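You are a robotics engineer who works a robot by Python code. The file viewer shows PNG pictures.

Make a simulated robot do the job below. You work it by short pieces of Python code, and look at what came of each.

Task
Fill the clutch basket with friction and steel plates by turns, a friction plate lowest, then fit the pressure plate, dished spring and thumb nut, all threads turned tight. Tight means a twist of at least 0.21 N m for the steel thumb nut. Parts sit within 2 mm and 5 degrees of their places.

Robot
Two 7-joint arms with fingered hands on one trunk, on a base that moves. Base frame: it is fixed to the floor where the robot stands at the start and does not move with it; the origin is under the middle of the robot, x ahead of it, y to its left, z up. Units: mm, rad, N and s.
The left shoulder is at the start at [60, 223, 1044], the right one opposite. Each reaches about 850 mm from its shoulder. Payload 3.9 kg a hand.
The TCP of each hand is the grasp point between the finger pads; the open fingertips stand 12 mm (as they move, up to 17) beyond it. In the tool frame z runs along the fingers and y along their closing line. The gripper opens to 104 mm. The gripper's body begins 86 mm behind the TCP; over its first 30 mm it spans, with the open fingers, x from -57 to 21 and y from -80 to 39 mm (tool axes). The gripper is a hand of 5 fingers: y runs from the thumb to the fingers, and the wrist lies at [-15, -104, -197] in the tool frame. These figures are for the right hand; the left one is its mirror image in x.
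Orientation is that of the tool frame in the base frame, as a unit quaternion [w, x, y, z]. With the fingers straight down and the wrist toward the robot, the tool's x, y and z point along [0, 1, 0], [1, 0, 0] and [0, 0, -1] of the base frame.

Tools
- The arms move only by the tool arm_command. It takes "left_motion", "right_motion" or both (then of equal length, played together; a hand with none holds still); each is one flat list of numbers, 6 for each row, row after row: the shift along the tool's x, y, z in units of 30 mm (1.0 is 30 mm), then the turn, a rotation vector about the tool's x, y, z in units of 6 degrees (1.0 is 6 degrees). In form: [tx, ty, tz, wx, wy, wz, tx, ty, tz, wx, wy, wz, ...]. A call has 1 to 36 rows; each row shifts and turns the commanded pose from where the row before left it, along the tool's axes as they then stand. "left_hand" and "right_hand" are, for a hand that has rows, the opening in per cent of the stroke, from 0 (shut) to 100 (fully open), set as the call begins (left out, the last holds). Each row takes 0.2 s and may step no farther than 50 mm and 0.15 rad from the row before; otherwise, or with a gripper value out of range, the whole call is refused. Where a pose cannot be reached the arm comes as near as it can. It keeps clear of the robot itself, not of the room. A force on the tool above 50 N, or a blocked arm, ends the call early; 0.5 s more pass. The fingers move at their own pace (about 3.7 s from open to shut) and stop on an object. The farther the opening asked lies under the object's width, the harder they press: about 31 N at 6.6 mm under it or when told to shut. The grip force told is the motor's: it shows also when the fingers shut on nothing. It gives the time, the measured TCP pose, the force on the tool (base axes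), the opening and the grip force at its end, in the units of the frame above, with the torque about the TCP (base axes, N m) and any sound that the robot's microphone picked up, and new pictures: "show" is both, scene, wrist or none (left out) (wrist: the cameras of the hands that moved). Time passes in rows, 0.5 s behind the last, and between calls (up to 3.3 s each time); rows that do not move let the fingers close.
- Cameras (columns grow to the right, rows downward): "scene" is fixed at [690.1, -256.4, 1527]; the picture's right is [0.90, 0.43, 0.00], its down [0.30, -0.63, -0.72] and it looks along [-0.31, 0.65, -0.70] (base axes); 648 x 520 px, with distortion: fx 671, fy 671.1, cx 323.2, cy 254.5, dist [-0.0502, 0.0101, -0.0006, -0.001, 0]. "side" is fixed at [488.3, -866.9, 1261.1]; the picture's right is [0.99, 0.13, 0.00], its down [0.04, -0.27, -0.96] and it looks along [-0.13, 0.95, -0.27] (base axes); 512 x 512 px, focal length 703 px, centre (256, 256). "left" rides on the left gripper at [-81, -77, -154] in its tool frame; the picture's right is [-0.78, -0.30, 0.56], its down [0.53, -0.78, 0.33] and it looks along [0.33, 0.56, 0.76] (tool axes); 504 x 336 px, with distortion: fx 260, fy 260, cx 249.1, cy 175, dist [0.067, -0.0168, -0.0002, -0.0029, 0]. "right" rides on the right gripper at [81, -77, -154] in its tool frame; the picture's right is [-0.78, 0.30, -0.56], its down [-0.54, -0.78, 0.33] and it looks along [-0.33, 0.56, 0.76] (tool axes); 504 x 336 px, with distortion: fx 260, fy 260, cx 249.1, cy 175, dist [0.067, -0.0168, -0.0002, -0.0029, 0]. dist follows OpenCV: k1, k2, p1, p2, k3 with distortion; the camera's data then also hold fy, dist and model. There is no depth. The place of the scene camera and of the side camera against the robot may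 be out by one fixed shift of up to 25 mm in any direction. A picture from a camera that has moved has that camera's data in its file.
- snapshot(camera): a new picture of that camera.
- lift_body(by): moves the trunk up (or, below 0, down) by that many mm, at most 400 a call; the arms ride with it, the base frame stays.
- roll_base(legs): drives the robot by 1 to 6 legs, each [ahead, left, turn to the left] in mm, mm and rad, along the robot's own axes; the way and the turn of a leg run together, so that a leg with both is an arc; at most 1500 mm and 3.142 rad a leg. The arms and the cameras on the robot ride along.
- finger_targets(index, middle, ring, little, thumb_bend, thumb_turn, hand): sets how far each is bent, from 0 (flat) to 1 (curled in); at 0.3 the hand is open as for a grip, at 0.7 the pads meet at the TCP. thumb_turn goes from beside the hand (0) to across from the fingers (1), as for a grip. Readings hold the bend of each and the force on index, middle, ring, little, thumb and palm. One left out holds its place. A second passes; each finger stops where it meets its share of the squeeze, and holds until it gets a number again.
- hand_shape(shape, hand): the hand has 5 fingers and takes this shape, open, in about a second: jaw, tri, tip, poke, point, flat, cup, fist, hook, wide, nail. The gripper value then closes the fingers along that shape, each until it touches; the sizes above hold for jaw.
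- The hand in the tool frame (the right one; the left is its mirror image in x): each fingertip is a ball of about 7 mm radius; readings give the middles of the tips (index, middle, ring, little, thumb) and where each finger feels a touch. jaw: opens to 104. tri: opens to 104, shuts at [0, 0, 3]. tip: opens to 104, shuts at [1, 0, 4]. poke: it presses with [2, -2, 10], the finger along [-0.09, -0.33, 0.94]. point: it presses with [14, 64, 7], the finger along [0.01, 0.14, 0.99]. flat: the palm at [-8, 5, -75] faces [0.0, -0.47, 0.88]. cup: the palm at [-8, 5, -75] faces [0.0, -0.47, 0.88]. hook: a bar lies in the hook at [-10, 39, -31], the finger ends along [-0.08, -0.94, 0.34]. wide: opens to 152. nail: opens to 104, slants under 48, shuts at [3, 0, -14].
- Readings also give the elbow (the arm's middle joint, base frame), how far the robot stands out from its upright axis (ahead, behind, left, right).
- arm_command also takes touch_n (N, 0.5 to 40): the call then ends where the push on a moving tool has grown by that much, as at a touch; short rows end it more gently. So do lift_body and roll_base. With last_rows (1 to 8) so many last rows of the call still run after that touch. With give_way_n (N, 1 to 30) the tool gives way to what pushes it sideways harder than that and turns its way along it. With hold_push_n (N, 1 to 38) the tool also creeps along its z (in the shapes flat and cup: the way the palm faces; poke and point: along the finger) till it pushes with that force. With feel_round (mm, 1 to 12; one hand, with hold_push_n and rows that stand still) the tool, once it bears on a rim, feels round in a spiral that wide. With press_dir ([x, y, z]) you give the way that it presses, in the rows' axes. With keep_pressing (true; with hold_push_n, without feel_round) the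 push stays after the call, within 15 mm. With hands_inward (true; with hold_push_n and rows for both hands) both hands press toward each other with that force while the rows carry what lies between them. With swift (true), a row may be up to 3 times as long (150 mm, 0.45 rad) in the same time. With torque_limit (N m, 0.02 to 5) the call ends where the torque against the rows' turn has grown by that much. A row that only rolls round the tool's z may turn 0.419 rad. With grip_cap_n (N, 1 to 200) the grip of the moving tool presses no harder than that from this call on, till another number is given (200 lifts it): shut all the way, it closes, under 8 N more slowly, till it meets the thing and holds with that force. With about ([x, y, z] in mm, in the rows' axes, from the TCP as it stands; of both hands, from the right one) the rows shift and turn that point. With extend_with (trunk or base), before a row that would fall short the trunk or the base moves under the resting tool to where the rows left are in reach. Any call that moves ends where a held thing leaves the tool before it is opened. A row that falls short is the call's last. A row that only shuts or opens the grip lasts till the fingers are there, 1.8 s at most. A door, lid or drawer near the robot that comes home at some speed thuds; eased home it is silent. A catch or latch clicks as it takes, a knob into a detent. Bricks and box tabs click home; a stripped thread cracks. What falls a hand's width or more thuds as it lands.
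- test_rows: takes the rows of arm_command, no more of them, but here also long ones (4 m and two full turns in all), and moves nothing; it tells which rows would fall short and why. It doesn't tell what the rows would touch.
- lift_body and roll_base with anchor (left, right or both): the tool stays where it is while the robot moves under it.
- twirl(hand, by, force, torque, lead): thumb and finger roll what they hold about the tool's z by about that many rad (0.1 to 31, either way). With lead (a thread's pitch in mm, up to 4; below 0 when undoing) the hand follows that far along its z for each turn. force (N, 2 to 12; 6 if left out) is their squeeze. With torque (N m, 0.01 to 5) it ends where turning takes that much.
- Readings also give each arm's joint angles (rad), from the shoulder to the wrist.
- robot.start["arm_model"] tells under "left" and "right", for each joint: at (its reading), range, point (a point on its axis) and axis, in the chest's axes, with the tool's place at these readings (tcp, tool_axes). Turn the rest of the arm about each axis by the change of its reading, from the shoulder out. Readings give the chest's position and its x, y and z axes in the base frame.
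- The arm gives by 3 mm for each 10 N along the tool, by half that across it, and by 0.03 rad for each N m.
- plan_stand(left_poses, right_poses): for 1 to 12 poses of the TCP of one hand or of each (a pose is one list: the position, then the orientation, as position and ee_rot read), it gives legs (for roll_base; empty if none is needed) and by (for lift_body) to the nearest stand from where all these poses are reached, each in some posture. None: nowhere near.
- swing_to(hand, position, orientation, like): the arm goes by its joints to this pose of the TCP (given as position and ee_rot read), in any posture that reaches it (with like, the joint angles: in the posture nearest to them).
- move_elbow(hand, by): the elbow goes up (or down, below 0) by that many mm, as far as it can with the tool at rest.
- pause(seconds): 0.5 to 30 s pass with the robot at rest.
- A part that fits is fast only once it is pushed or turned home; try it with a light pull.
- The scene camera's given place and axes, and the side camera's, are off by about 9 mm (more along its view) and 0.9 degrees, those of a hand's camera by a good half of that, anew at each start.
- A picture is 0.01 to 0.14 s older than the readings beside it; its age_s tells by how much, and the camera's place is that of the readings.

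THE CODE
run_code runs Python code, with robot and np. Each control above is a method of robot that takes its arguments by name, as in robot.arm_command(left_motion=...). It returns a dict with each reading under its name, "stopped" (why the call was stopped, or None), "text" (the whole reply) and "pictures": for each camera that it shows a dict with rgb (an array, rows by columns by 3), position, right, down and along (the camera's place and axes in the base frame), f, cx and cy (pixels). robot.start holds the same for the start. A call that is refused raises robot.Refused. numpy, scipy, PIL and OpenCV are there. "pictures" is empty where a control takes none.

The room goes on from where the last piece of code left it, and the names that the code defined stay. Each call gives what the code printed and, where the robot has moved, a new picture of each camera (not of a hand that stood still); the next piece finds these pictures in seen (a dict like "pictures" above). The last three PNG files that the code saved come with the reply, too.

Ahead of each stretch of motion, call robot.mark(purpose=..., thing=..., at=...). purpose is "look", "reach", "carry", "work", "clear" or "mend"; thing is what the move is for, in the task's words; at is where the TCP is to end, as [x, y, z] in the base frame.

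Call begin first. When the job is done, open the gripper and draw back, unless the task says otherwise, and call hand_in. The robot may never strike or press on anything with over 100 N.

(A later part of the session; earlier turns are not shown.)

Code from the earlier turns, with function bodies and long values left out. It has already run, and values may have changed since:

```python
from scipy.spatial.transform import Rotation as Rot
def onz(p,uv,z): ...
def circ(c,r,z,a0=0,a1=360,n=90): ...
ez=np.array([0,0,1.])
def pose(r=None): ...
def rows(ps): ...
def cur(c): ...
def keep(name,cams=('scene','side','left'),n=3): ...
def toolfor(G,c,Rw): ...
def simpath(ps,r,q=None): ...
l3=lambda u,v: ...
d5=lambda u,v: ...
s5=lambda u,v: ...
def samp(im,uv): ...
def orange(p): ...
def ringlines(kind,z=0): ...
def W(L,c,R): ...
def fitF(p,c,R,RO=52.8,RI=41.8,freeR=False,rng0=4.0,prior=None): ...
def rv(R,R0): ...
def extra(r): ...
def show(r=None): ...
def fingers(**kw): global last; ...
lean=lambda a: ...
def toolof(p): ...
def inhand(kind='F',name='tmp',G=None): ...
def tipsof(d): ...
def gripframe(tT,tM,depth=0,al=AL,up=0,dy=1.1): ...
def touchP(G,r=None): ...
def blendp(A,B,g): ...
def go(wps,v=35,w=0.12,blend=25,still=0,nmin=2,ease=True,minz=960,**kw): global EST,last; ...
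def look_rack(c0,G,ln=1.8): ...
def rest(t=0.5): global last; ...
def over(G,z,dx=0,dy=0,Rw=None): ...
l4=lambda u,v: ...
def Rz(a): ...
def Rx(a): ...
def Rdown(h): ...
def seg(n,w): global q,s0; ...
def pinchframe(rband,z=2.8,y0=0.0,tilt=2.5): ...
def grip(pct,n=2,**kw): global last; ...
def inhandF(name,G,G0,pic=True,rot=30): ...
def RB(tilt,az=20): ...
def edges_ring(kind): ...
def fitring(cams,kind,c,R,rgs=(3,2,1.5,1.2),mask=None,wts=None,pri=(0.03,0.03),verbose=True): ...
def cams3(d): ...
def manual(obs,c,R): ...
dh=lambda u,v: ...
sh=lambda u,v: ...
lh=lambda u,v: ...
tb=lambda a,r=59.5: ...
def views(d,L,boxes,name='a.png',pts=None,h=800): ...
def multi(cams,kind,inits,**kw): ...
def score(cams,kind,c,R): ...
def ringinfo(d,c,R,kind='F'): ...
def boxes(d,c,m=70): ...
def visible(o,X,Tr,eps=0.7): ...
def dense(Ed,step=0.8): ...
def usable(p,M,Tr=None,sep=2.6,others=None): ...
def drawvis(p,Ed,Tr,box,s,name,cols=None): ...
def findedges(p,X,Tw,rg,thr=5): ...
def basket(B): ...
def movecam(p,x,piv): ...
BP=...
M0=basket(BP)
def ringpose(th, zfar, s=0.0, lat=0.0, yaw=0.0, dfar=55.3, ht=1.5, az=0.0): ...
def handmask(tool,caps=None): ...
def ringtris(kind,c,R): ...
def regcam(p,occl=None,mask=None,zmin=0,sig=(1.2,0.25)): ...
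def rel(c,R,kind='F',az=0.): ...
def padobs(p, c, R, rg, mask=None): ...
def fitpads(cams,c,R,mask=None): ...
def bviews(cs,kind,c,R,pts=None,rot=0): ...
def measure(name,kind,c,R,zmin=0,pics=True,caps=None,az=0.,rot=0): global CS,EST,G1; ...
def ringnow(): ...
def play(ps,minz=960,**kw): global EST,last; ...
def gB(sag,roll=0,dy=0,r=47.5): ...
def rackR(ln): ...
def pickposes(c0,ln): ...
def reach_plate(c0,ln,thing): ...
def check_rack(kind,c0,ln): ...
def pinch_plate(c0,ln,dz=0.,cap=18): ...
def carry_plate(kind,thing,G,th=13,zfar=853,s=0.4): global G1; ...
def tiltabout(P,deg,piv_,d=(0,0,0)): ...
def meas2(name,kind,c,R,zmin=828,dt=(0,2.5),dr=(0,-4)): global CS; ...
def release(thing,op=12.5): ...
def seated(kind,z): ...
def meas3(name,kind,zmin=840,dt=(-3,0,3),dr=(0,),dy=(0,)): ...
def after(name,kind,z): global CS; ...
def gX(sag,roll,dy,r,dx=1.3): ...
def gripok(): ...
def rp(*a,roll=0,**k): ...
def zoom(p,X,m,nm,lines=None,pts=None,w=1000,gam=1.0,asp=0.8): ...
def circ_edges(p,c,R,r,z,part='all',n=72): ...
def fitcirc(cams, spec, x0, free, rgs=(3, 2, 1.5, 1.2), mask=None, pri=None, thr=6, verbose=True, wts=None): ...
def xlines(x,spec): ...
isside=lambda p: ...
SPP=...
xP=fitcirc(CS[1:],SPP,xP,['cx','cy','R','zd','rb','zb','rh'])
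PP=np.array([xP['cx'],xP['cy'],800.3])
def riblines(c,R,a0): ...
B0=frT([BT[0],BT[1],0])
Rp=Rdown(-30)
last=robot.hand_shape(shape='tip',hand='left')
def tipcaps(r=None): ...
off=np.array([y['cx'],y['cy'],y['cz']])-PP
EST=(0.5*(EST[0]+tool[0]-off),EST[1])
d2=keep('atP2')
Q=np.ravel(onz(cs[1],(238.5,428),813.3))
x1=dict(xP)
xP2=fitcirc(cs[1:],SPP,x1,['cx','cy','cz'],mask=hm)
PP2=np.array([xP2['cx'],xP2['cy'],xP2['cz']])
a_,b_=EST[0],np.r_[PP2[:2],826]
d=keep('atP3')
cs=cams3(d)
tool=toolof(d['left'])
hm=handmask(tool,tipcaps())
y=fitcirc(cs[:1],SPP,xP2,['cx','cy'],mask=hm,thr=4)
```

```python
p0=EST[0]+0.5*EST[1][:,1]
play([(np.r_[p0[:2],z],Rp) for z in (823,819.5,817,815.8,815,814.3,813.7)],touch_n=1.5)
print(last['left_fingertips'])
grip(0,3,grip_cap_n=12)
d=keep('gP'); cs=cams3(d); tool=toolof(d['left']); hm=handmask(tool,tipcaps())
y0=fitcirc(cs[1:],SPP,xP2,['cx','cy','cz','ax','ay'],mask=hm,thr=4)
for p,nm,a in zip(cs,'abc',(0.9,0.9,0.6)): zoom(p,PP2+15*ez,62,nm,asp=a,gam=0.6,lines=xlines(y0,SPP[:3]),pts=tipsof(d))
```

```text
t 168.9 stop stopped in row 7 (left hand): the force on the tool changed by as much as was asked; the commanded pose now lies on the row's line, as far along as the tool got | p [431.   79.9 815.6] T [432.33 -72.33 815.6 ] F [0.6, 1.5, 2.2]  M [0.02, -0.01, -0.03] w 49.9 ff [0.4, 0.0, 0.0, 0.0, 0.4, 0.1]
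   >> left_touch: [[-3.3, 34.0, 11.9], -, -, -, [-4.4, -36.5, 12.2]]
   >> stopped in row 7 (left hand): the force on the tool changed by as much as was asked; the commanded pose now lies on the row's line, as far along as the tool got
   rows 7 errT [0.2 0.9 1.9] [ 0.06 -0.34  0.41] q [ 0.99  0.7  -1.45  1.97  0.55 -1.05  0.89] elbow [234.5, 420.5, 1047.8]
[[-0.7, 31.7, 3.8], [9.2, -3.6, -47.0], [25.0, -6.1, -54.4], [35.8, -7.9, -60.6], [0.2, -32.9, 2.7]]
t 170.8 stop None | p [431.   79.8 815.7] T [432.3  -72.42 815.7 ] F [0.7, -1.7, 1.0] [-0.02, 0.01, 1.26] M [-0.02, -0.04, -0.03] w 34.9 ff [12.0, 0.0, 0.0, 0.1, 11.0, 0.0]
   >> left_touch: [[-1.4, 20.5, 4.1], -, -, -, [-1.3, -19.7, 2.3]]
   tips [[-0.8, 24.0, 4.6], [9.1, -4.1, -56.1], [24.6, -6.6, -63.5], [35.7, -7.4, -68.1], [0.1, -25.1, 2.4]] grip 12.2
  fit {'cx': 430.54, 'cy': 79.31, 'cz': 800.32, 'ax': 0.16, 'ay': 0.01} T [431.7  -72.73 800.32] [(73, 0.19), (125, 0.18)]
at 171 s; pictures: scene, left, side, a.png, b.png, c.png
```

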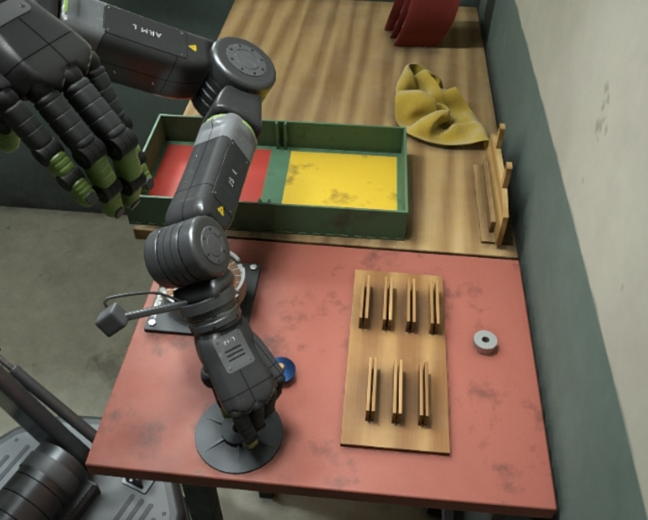

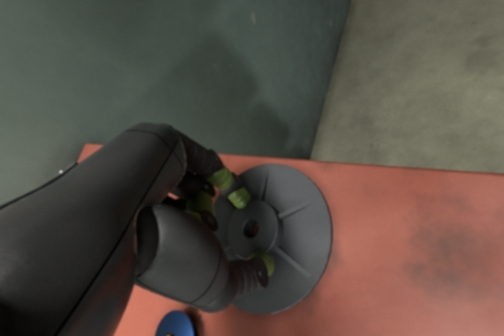

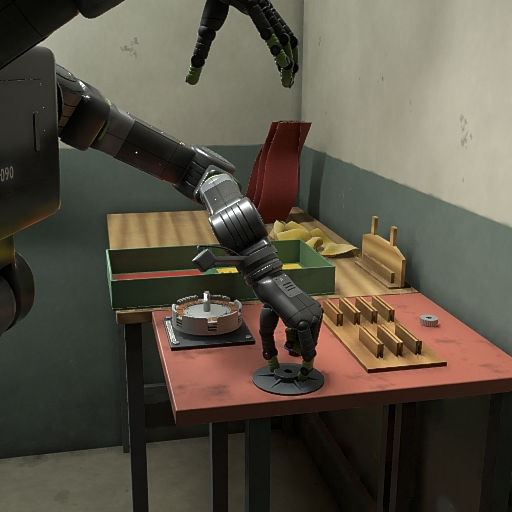

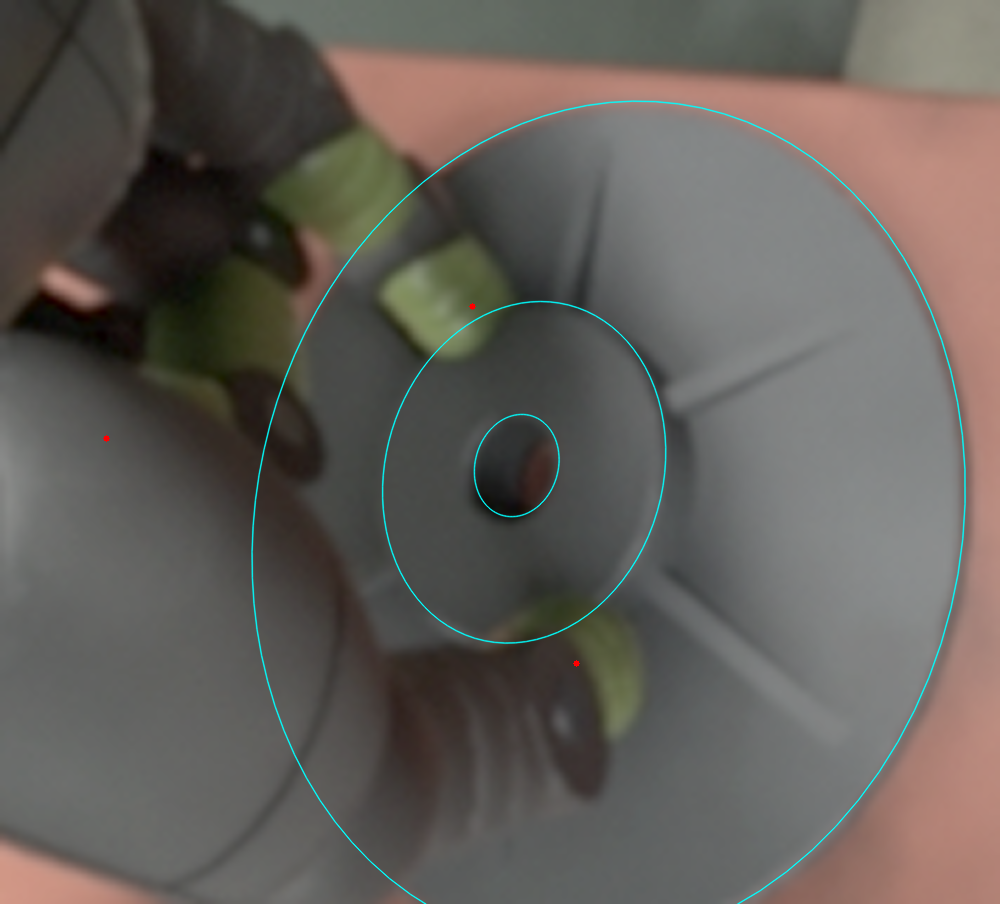

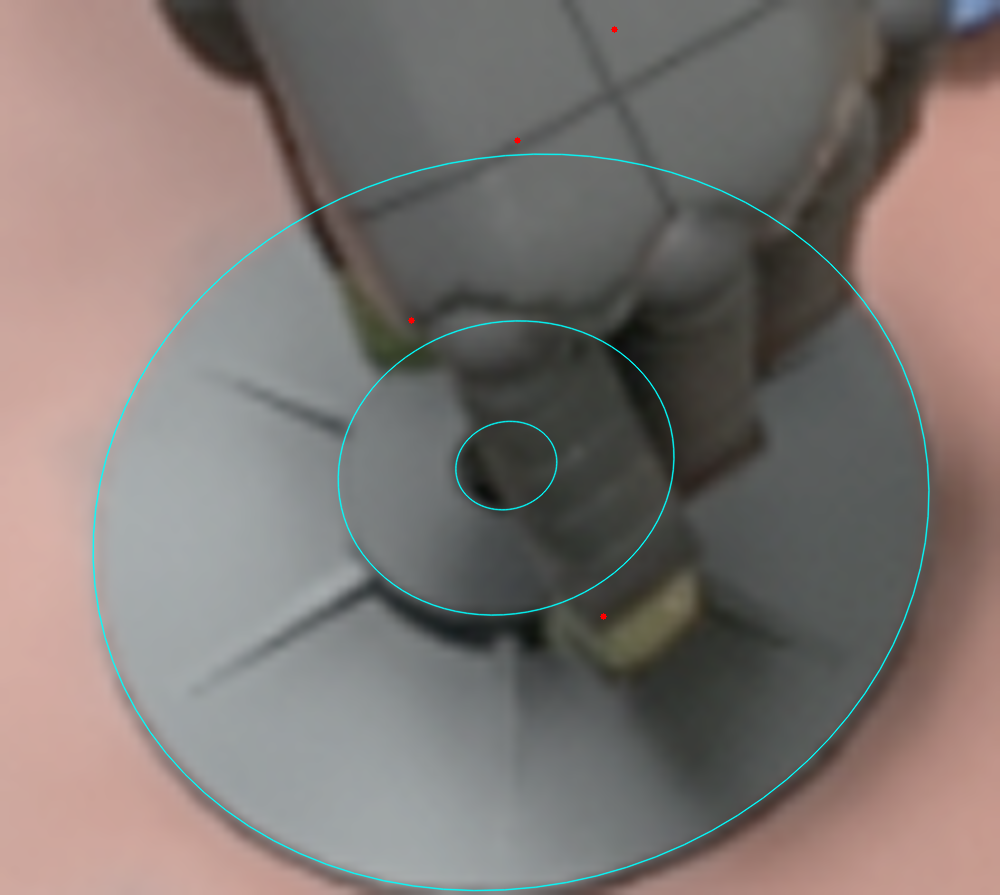

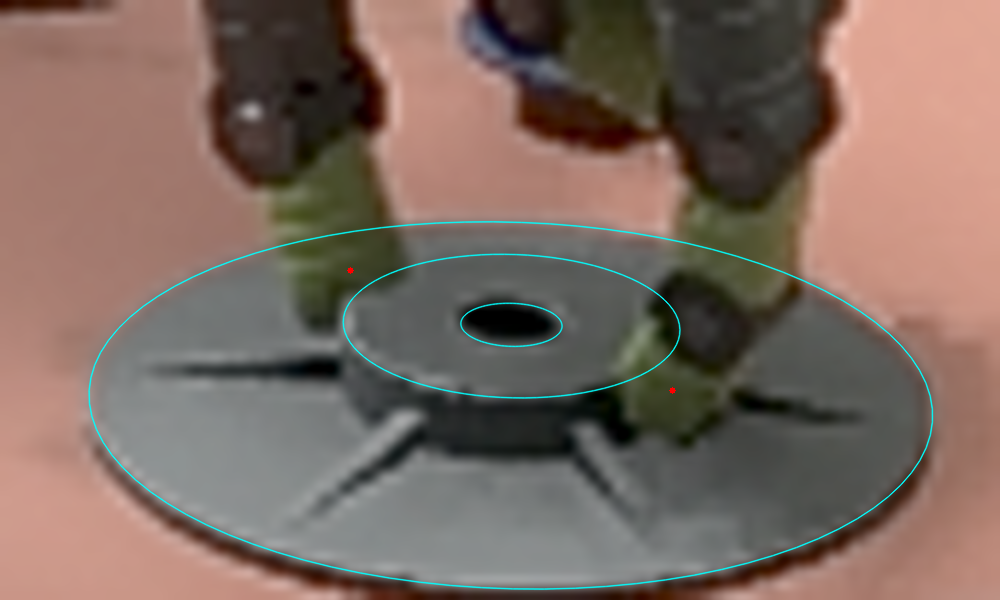

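```python
robot.mark(purpose='carry',thing='pressure plate',at=[float(B0[0]),float(B0[1]),855.5])
p0,R0=EST
play([(p0+k*ez,R0) for k in (1,4,9,15)])
d=keep('liftP'); cs=cams3(d); tool=toolof(d['left']); hm=handmask(tool,tipcaps()); print(last['left_fingertips'])
x1=dict(y0); x1['cz']+=14.5
y1=fitcirc(cs[1:],SPP,x1,['cx','cy','cz','ax','ay'],mask=hm,thr=4,rgs=(3,3,2,1.5,1.2))
for p,nm,a in zip(cs,'abc',(0.9,0.9,0.6)): zoom(p,PP2+27*ez,62,nm,asp=a,gam=0.6,lines=xlines(y1,SPP[:3]),pts=tipsof(d))
```

```text
t 172.2 stop None | p [430.4  79.2 831.7] T [431.53 -72.78 831.7 ] F [0.0, 0.0, -1.2]  M [0.0, 0.02, -0.02] w 34.9 ff [10.3, 0.0, 0.1, 0.0, 10.6, 0.1]
   >> left_touch: [[-0.7, 18.6, 4.2], -, -, -, [-1.2, -19.3, 3.1]]
   rows 4 errT [-0.8  -0.45  1.1 ] [0. 0. 0.] q [ 1.01  0.71 -1.43  2.    0.58 -1.08  0.89] elbow [240.9, 420.1, 1053.2]
[[-0.8, 24.0, 4.6], [8.7, -3.1, -58.5], [24.5, -5.0, -64.9], [36.9, -5.6, -70.4], [-1.3, -25.3, 3.5]]
  fit {'cx': 429.96, 'cy': 78.65, 'cz': 815.71, 'ax': 0.43, 'ay': 0.46} T [430.93 -73.15 815.71] [(76, 0.32), (127, 0.28)]
at 172 s; pictures: scene, left, side, a.png, b.png, c.png
```

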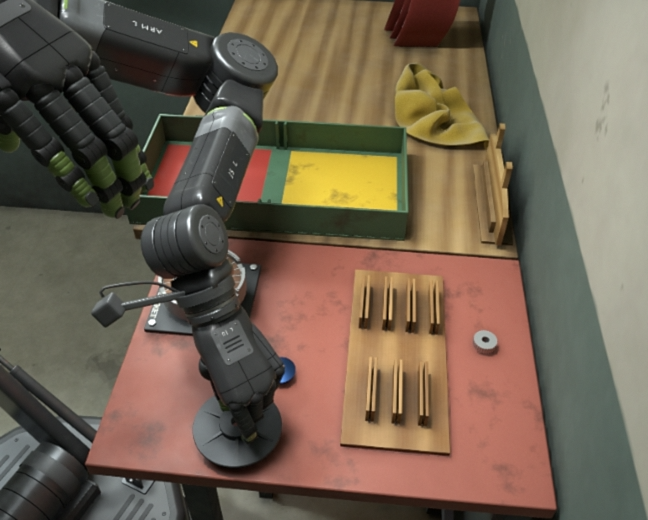

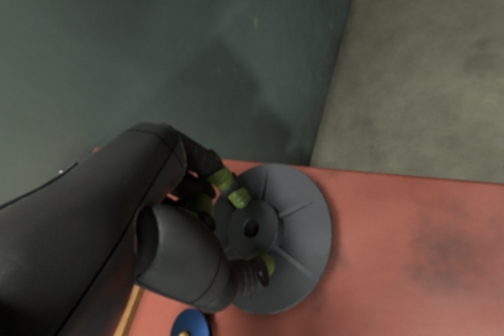

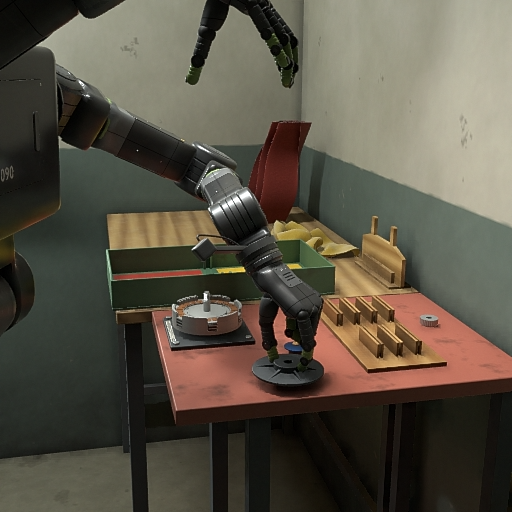

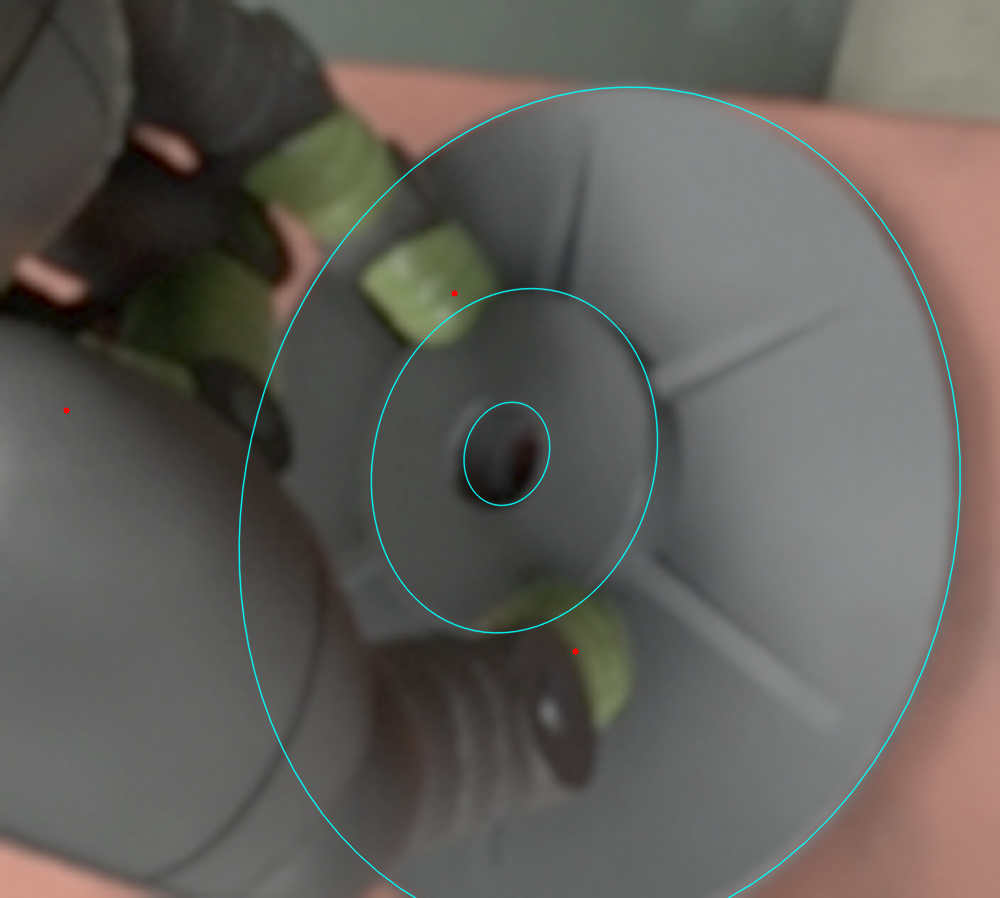

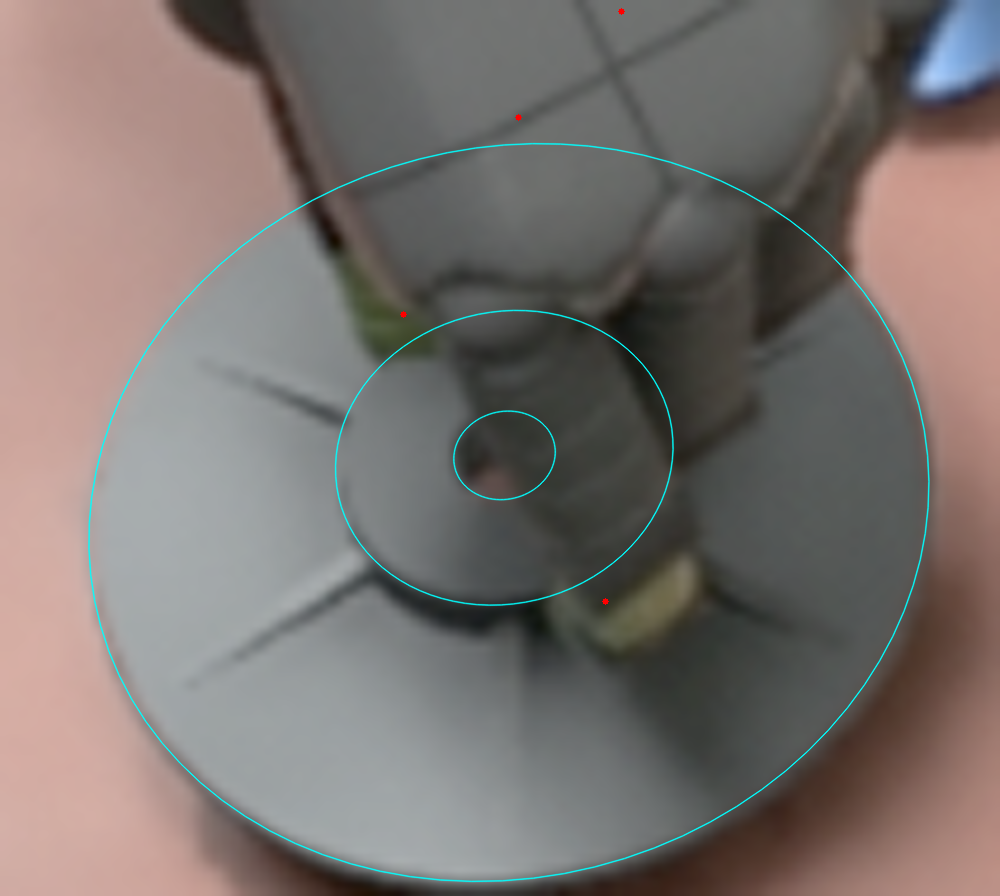

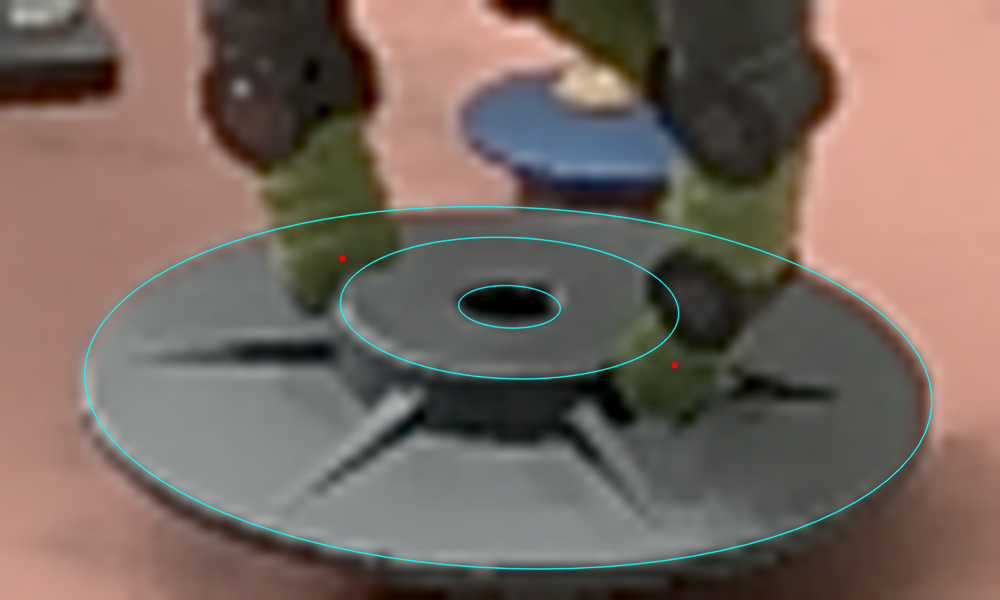

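```python
def xpose(x): return np.array([x['cx'],x['cy'],x['cz']]),Rot.from_rotvec(np.radians([x['ax'],x['ay'],0])).as_matrix()
def setx(x,c,n):
    y=dict(x); y['cx'],y['cy'],y['cz']=c; y['ax'],y['ay']=np.degrees(-n[1]),np.degrees(n[0]); return y
def heldG(x):
    c,R=xpose(x); return EST[1].T@(c-EST[0]),EST[1].T@R[:,2]
def heldnow(x,G): return setx(x,EST[0]+EST[1]@G[0],EST[1]@G[1])
def toolaxis(G,c,h):
    R=Rdown(h); n=R@G[1]; a=np.cross(n,ez); R=Rot.from_rotvec(a/(np.linalg.norm(a)+1e-12)*np.arcsin(np.linalg.norm(a))).as_matrix()@R
    return np.array(c,float)-R@G[0],R
GP=heldG(y1); print(GP)
go([toolaxis(GP,[422,88,852],-32),toolaxis(GP,[360,158,888],-46),toolaxis(GP,B0+[6,-6,888],-61),toolaxis(GP,B0+878.5*ez,-62)],v=24,w=0.1,blend=30)
d=keep('hovP2'); cs=cams3(d); tool=toolof(d['left']); hm=handmask(tool,tipcaps()); print(last['left_fingertips'])
y1=fitcirc(cs[1:],SPP,heldnow(y1,GP),['cx','cy','cz','ax','ay'],mask=hm,thr=4,rgs=(3,3,2,1.5,1.2)); print('off',xpose(y1)[0]-B0)
BL=[circ(B0,59.4,847.8),circ(B0,5,873.5)]
for p,nm,a in zip(cs,'abc',(0.9,0.9,0.7)): zoom(p,B0+868*ez,85,nm,asp=a,gam=0.7,lines=xlines(y1,SPP[:3])+BL,pts=tipsof(d))
```

```text
(array([-1.32, -0.26, 15.33]), array([ 0.  ,  0.01, -1.  ]))
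t 175.8 stop None | p [278.7 247.8 894.2] T [346.64 137.53 894.2 ] F [-0.8, -0.4, -1.8]  M [0.0, 0.01, -0.03] w 34.9 ff [10.3, 0.0, 0.0, 0.1, 10.5, 0.0]
   >> left_touch: [[-0.1, 19.1, 3.9], -, -, -, [-0.8, -19.5, 3.2]]
   rows 13 errT [ 0.55 -0.27  0.37] [-0.08 -0.    0.02] q [ 1.04  1.56 -1.45  2.38  1.46 -0.64 -0.35] elbow [41.4, 551.4, 1187.5] pred [  36.  551. 1187.]
[[-0.8, 24.0, 4.6], [8.7, -3.1, -58.5], [24.5, -5.0, -64.9], [36.9, -5.6, -70.4], [-1.3, -25.3, 3.5]]
  fit {'cx': 277.64, 'cy': 249.62, 'cz': 876.66, 'ax': 0.19, 'ay': 0.07} T [346.28 139.61 876.66] [(70, 0.18), (102, 0.19)]
off [  0.71   2.31 876.66]
at 176 s; pictures: scene, left, side, a.png, b.png, c.png
```

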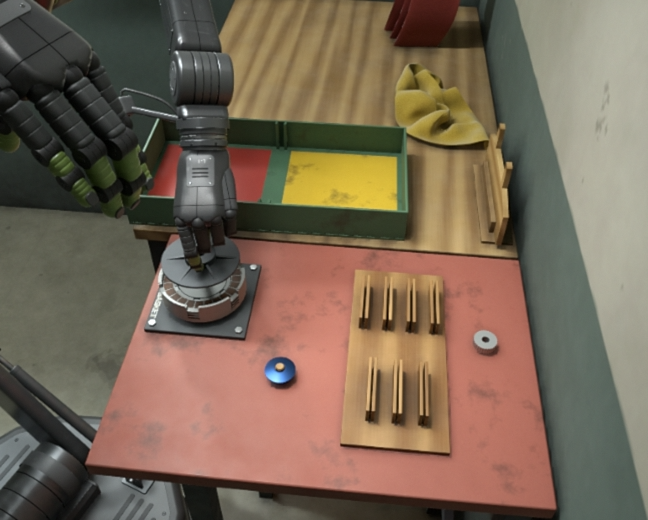

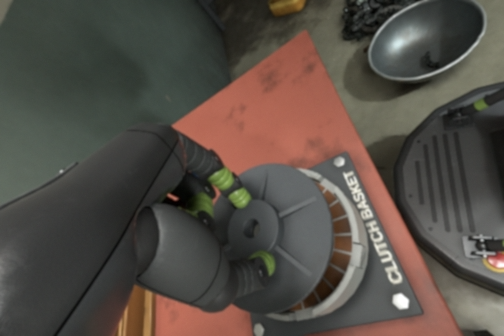

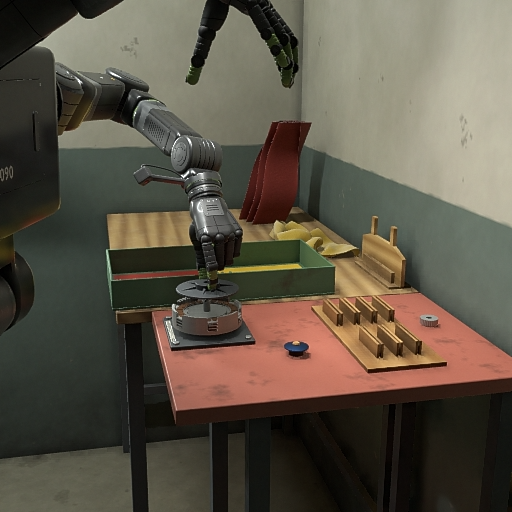

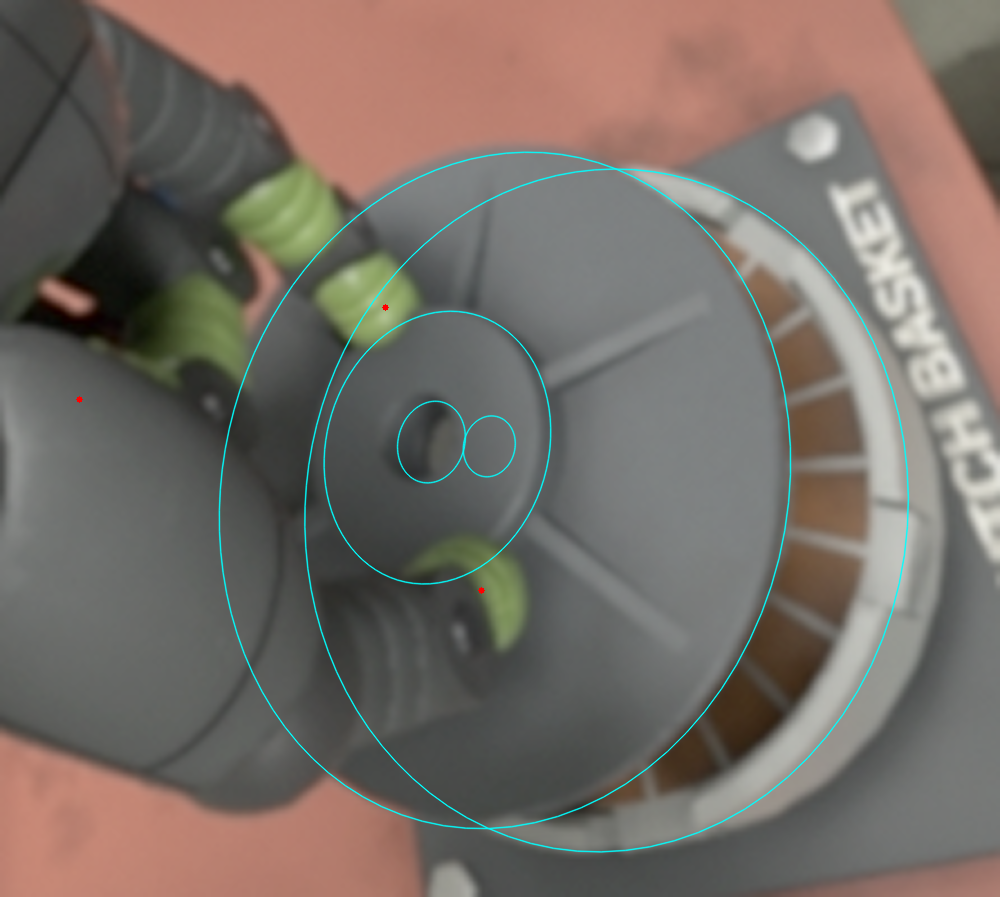

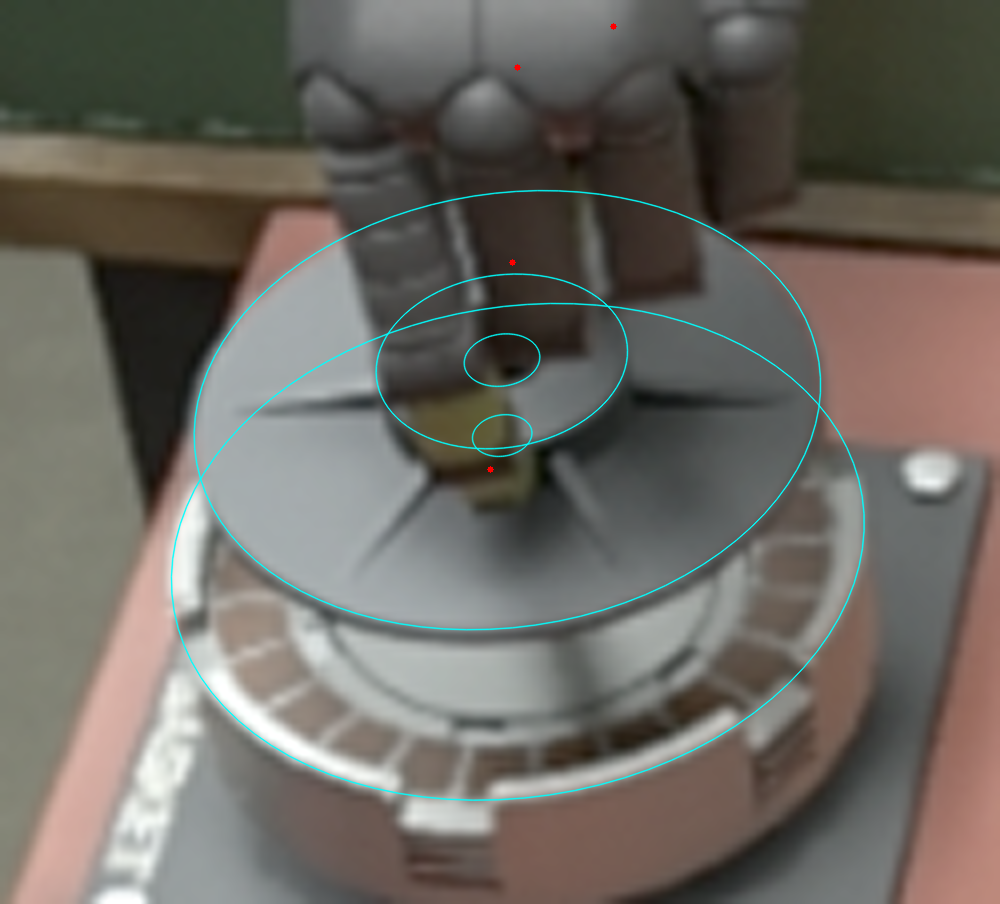

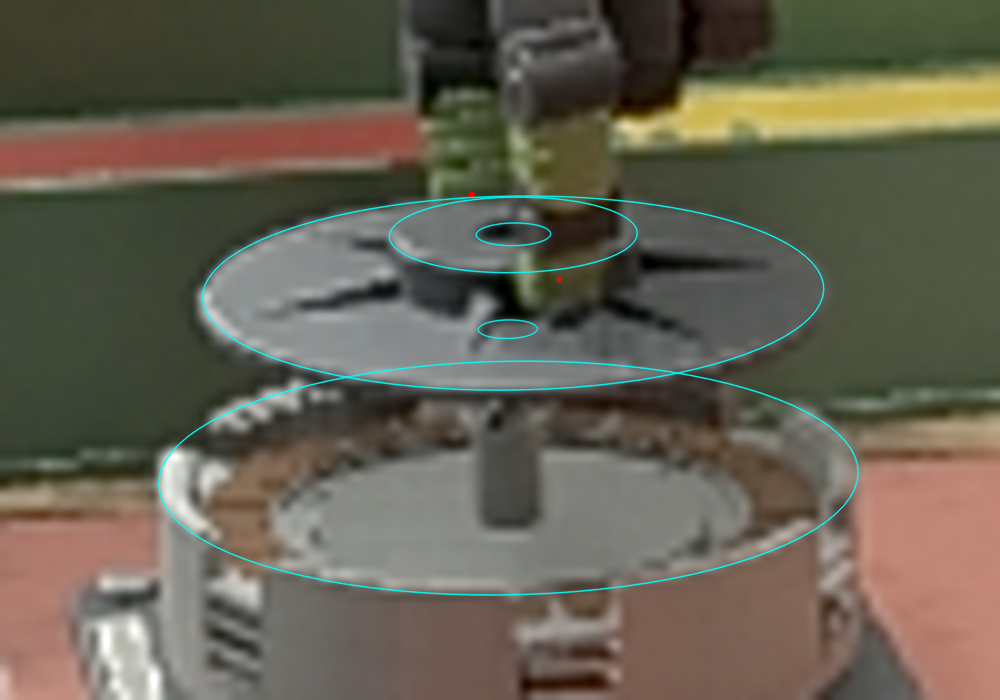

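```python
def disctris(c,R,r,z,n=24):
    P=c+circ([0,0],r,z,n=n+1)@R.T; o=c+R@[0,0,z]
    return np.array([[o,P[i],P[i+1]] for i in range(n)])
print(M0['Tr'].shape,BP)
c_,R_=xpose(y1); occ=np.r_[disctris(c_,R_,54,1.5),disctris(B0,np.eye(3),54,840)]
L2=regcam(cs[0],occ,hm,845)
S2_=regcam(cs[1],occ,hm,845); D2_=regcam(cs[2],occ,hm,845)
for cams in ([L2],[L2,cs[1]],[L2,cs[2]],[L2,cs[1],cs[2]]):
    y=fitcirc(cams,SPP,y1,['cx','cy','cz','ax','ay'],mask=hm,thr=4,rgs=(2,1.5,1.2),pri={'ax':0.5,'ay':0.5}); print('      off',xpose(y)[0]-B0)
CS=[L2,cs[1],cs[2]]
zoom(L2,B0+858*ez,105,'a',asp=0.9,gam=0.7,w=1300,lines=xlines(y,SPP[:3])+BL+[circ(B0,55.1,847.8)],pts=M0['X'][M0['X'][:,2]<815])
```

```text
(1346, 3, 3) {'cx': np.float64(344.8201161808481), 'cy': np.float64(137.68262830788368), 'yaw': np.float64(-0.14582550366303584), 'hs': np.float64(69.64137442089398), 'zb': np.float64(806.5384246067072), 'Ro': np.float64(59.39335725562938), 'Ri': np.float64(54.99404095980523), 'zf': np.float64(823.7889448146087), 'z1': np.float64(846.6140330929211), 'z2': 847.8, 'Rl': 56.4, 'wo': np.float64(8.08818588648605), 'wi': np.float64(8.031377630492763), 'wl': 1.2, 'rc': np.float64(34.122282651991796), 'zc': np.float64(839.2258275179156), 'rh': np.float64(38.773114608187704), 'zh': np.float64(838.2475584532018), 'gw': np.float64(4.593428292535996), 'gwi': np.float64(4.511863693462547), 'hyaw': np.float64(-0.023965001315488788), 'z0': np.float64(818.4360105168118), 'zt': np.float64(800.3709170690399)}
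  regcam n 55 med 0.16 shiftT [-0.72  0.15 -1.85] [-0.05  0.03  0.08]
  regcam n 78 med 0.12 shiftT [-0.12  0.14 -0.25] [ 0.02 -0.04  0.09]
  regcam n 86 med 0.16 shiftT [-0.25 -0.11  0.1 ] [ 0.06 -0.04 -0.  ]
  fit {'cx': 277.57, 'cy': 249.3, 'cz': 876.85, 'ax': -0.94, 'ay': 0.14} T [346.1  139.34 876.85] [(94, 0.31)]
      off [  0.63   1.99 876.85]
  fit {'cx': 277.64, 'cy': 249.2, 'cz': 876.72, 'ax': -0.63, 'ay': 0.06} T [346.13 139.21 876.72] [(94, 0.31), (70, 0.19)]
      off [  0.71   1.89 876.72]
  fit {'cx': 277.71, 'cy': 249.18, 'cz': 876.71, 'ax': -0.08, 'ay': -0.01} T [346.18 139.17 876.71] [(93, 0.43), (102, 0.2)]
      off [  0.77   1.86 876.71]
  fit {'cx': 277.69, 'cy': 249.24, 'cz': 876.79, 'ax': -0.08, 'ay': -0.03} T [346.19 139.24 876.79] [(96, 0.41), (70, 0.19), (102, 0.2)]
      off [  0.75   1.93 876.79]
at 176 s; pictures: a.png
```

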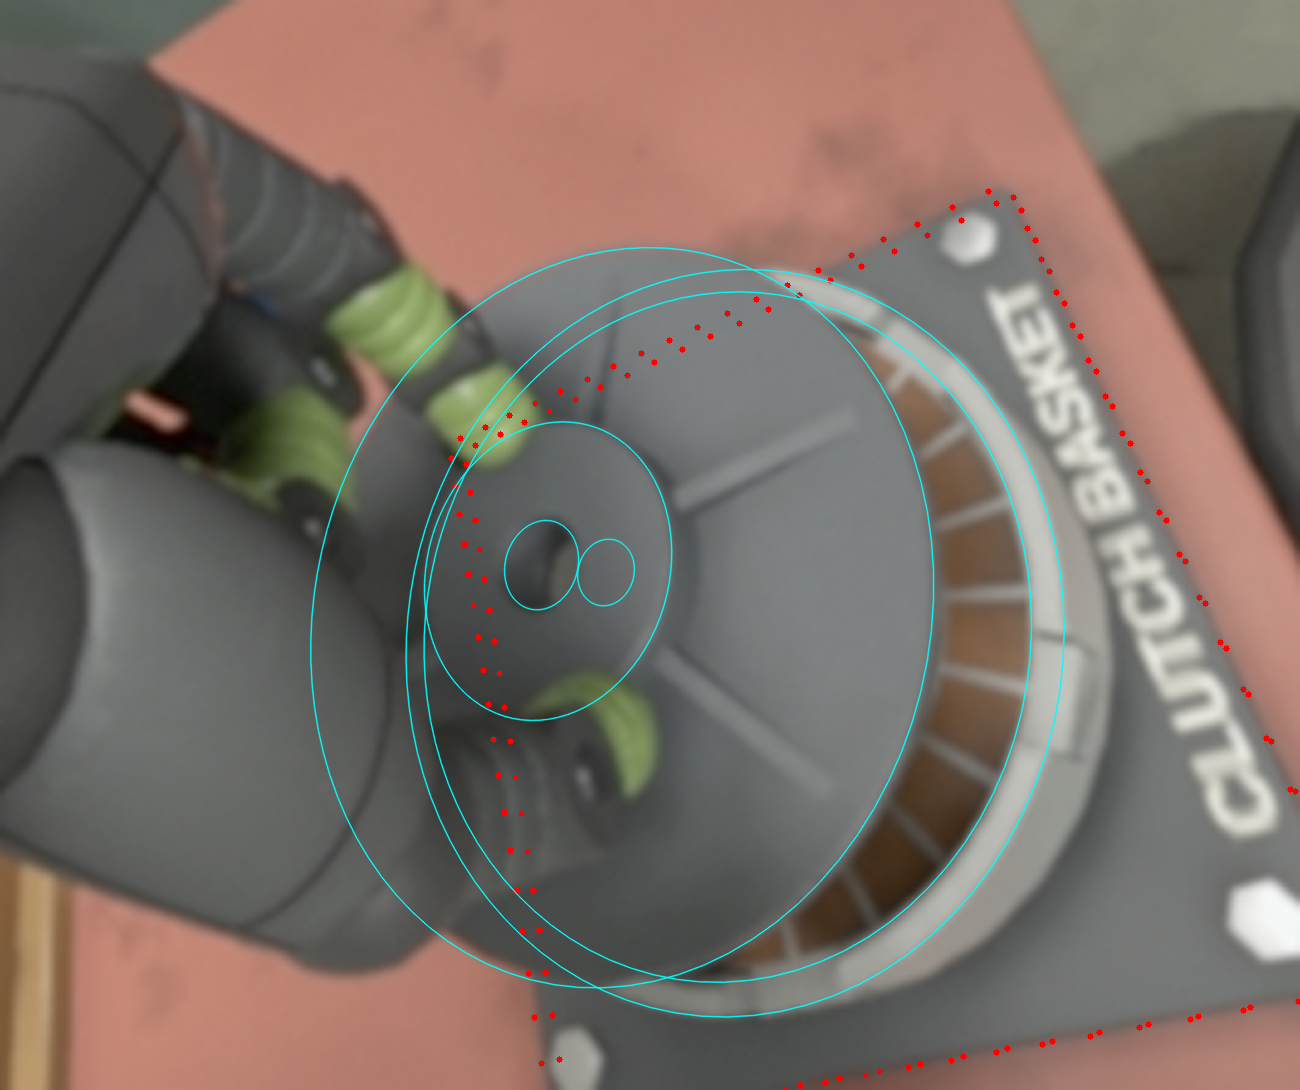

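```python
y1=y; c_=xpose(y1)[0]; p0,R0=EST; p1=p0+np.r_[(B0-c_)[:2],0]; dzP=c_[2]-p0[2]
zs=[876.2,875,872.5,869,865,861.5,859,857,854,850,846,843,841.2,840.2,839.4,838.8]
play([(np.r_[p1[:2],z-dzP],R0) for z in zs],touch_n=3)
d=keep('dnP'); cs=cams3(d); tool=toolof(d['left']); hm=handmask(tool,tipcaps()); print(last['left_fingertips'])
x1=setx(y1,np.r_[B0[:2],0.5*(tool[0][2]+EST[0][2])+dzP],ez)
y1=fitcirc(cs[1:],SPP,x1,['cx','cy','cz','ax','ay'],mask=hm,thr=4,rgs=(2,1.5,1.2)); print('off',xpose(y1)[0]-B0)
for p,nm,a in zip(cs,'abc',(0.9,0.9,0.7)): zoom(p,B0+850*ez,75,nm,asp=a,gam=0.7,lines=xlines(x1,SPP[:3]),pts=tipsof(d))
```

```text
t 179.6 stop stopped in row 16 (left hand): the force on the tool changed by as much as was asked; the commanded pose now lies on the row's line, as far along as the tool got | p [277.8 246.2 857.1] T [345.25 136.34 857.1 ] F [0.0, 0.4, -0.8]  M [0.02, 0.0, -0.02] w 34.6 ff [10.7, 0.0, 0.0, 0.1, 12.0, 0.0]
   >> left_touch: [[-0.6, 19.9, 4.5], -, -, -, [-2.2, -20.5, 4.1]]
   >> stopped in row 16 (left hand): the force on the tool changed by as much as was asked; the commanded pose now lies on the row's line, as far along as the tool got
   rows 16 errT [0.31 0.2  1.11] [ 0.07 -0.01  0.01] q [ 0.97  1.51 -1.5   2.33  1.34 -0.56 -0.32] elbow [50.9, 550.0, 1172.0]
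[[-0.8, 24.0, 4.6], [8.7, -3.1, -58.5], [24.5, -5.0, -64.9], [36.9, -5.6, -70.4], [-1.3, -25.3, 3.5]]
  fit {'cx': 276.84, 'cy': 246.24, 'cz': 841.65, 'ax': -0.11, 'ay': -0.21} T [344.37 136.71 841.65] [(71, 0.24), (95, 0.33)]
off [ -0.09  -1.07 841.65]
at 180 s; pictures: scene, left, side, a.png, b.png, c.png
```

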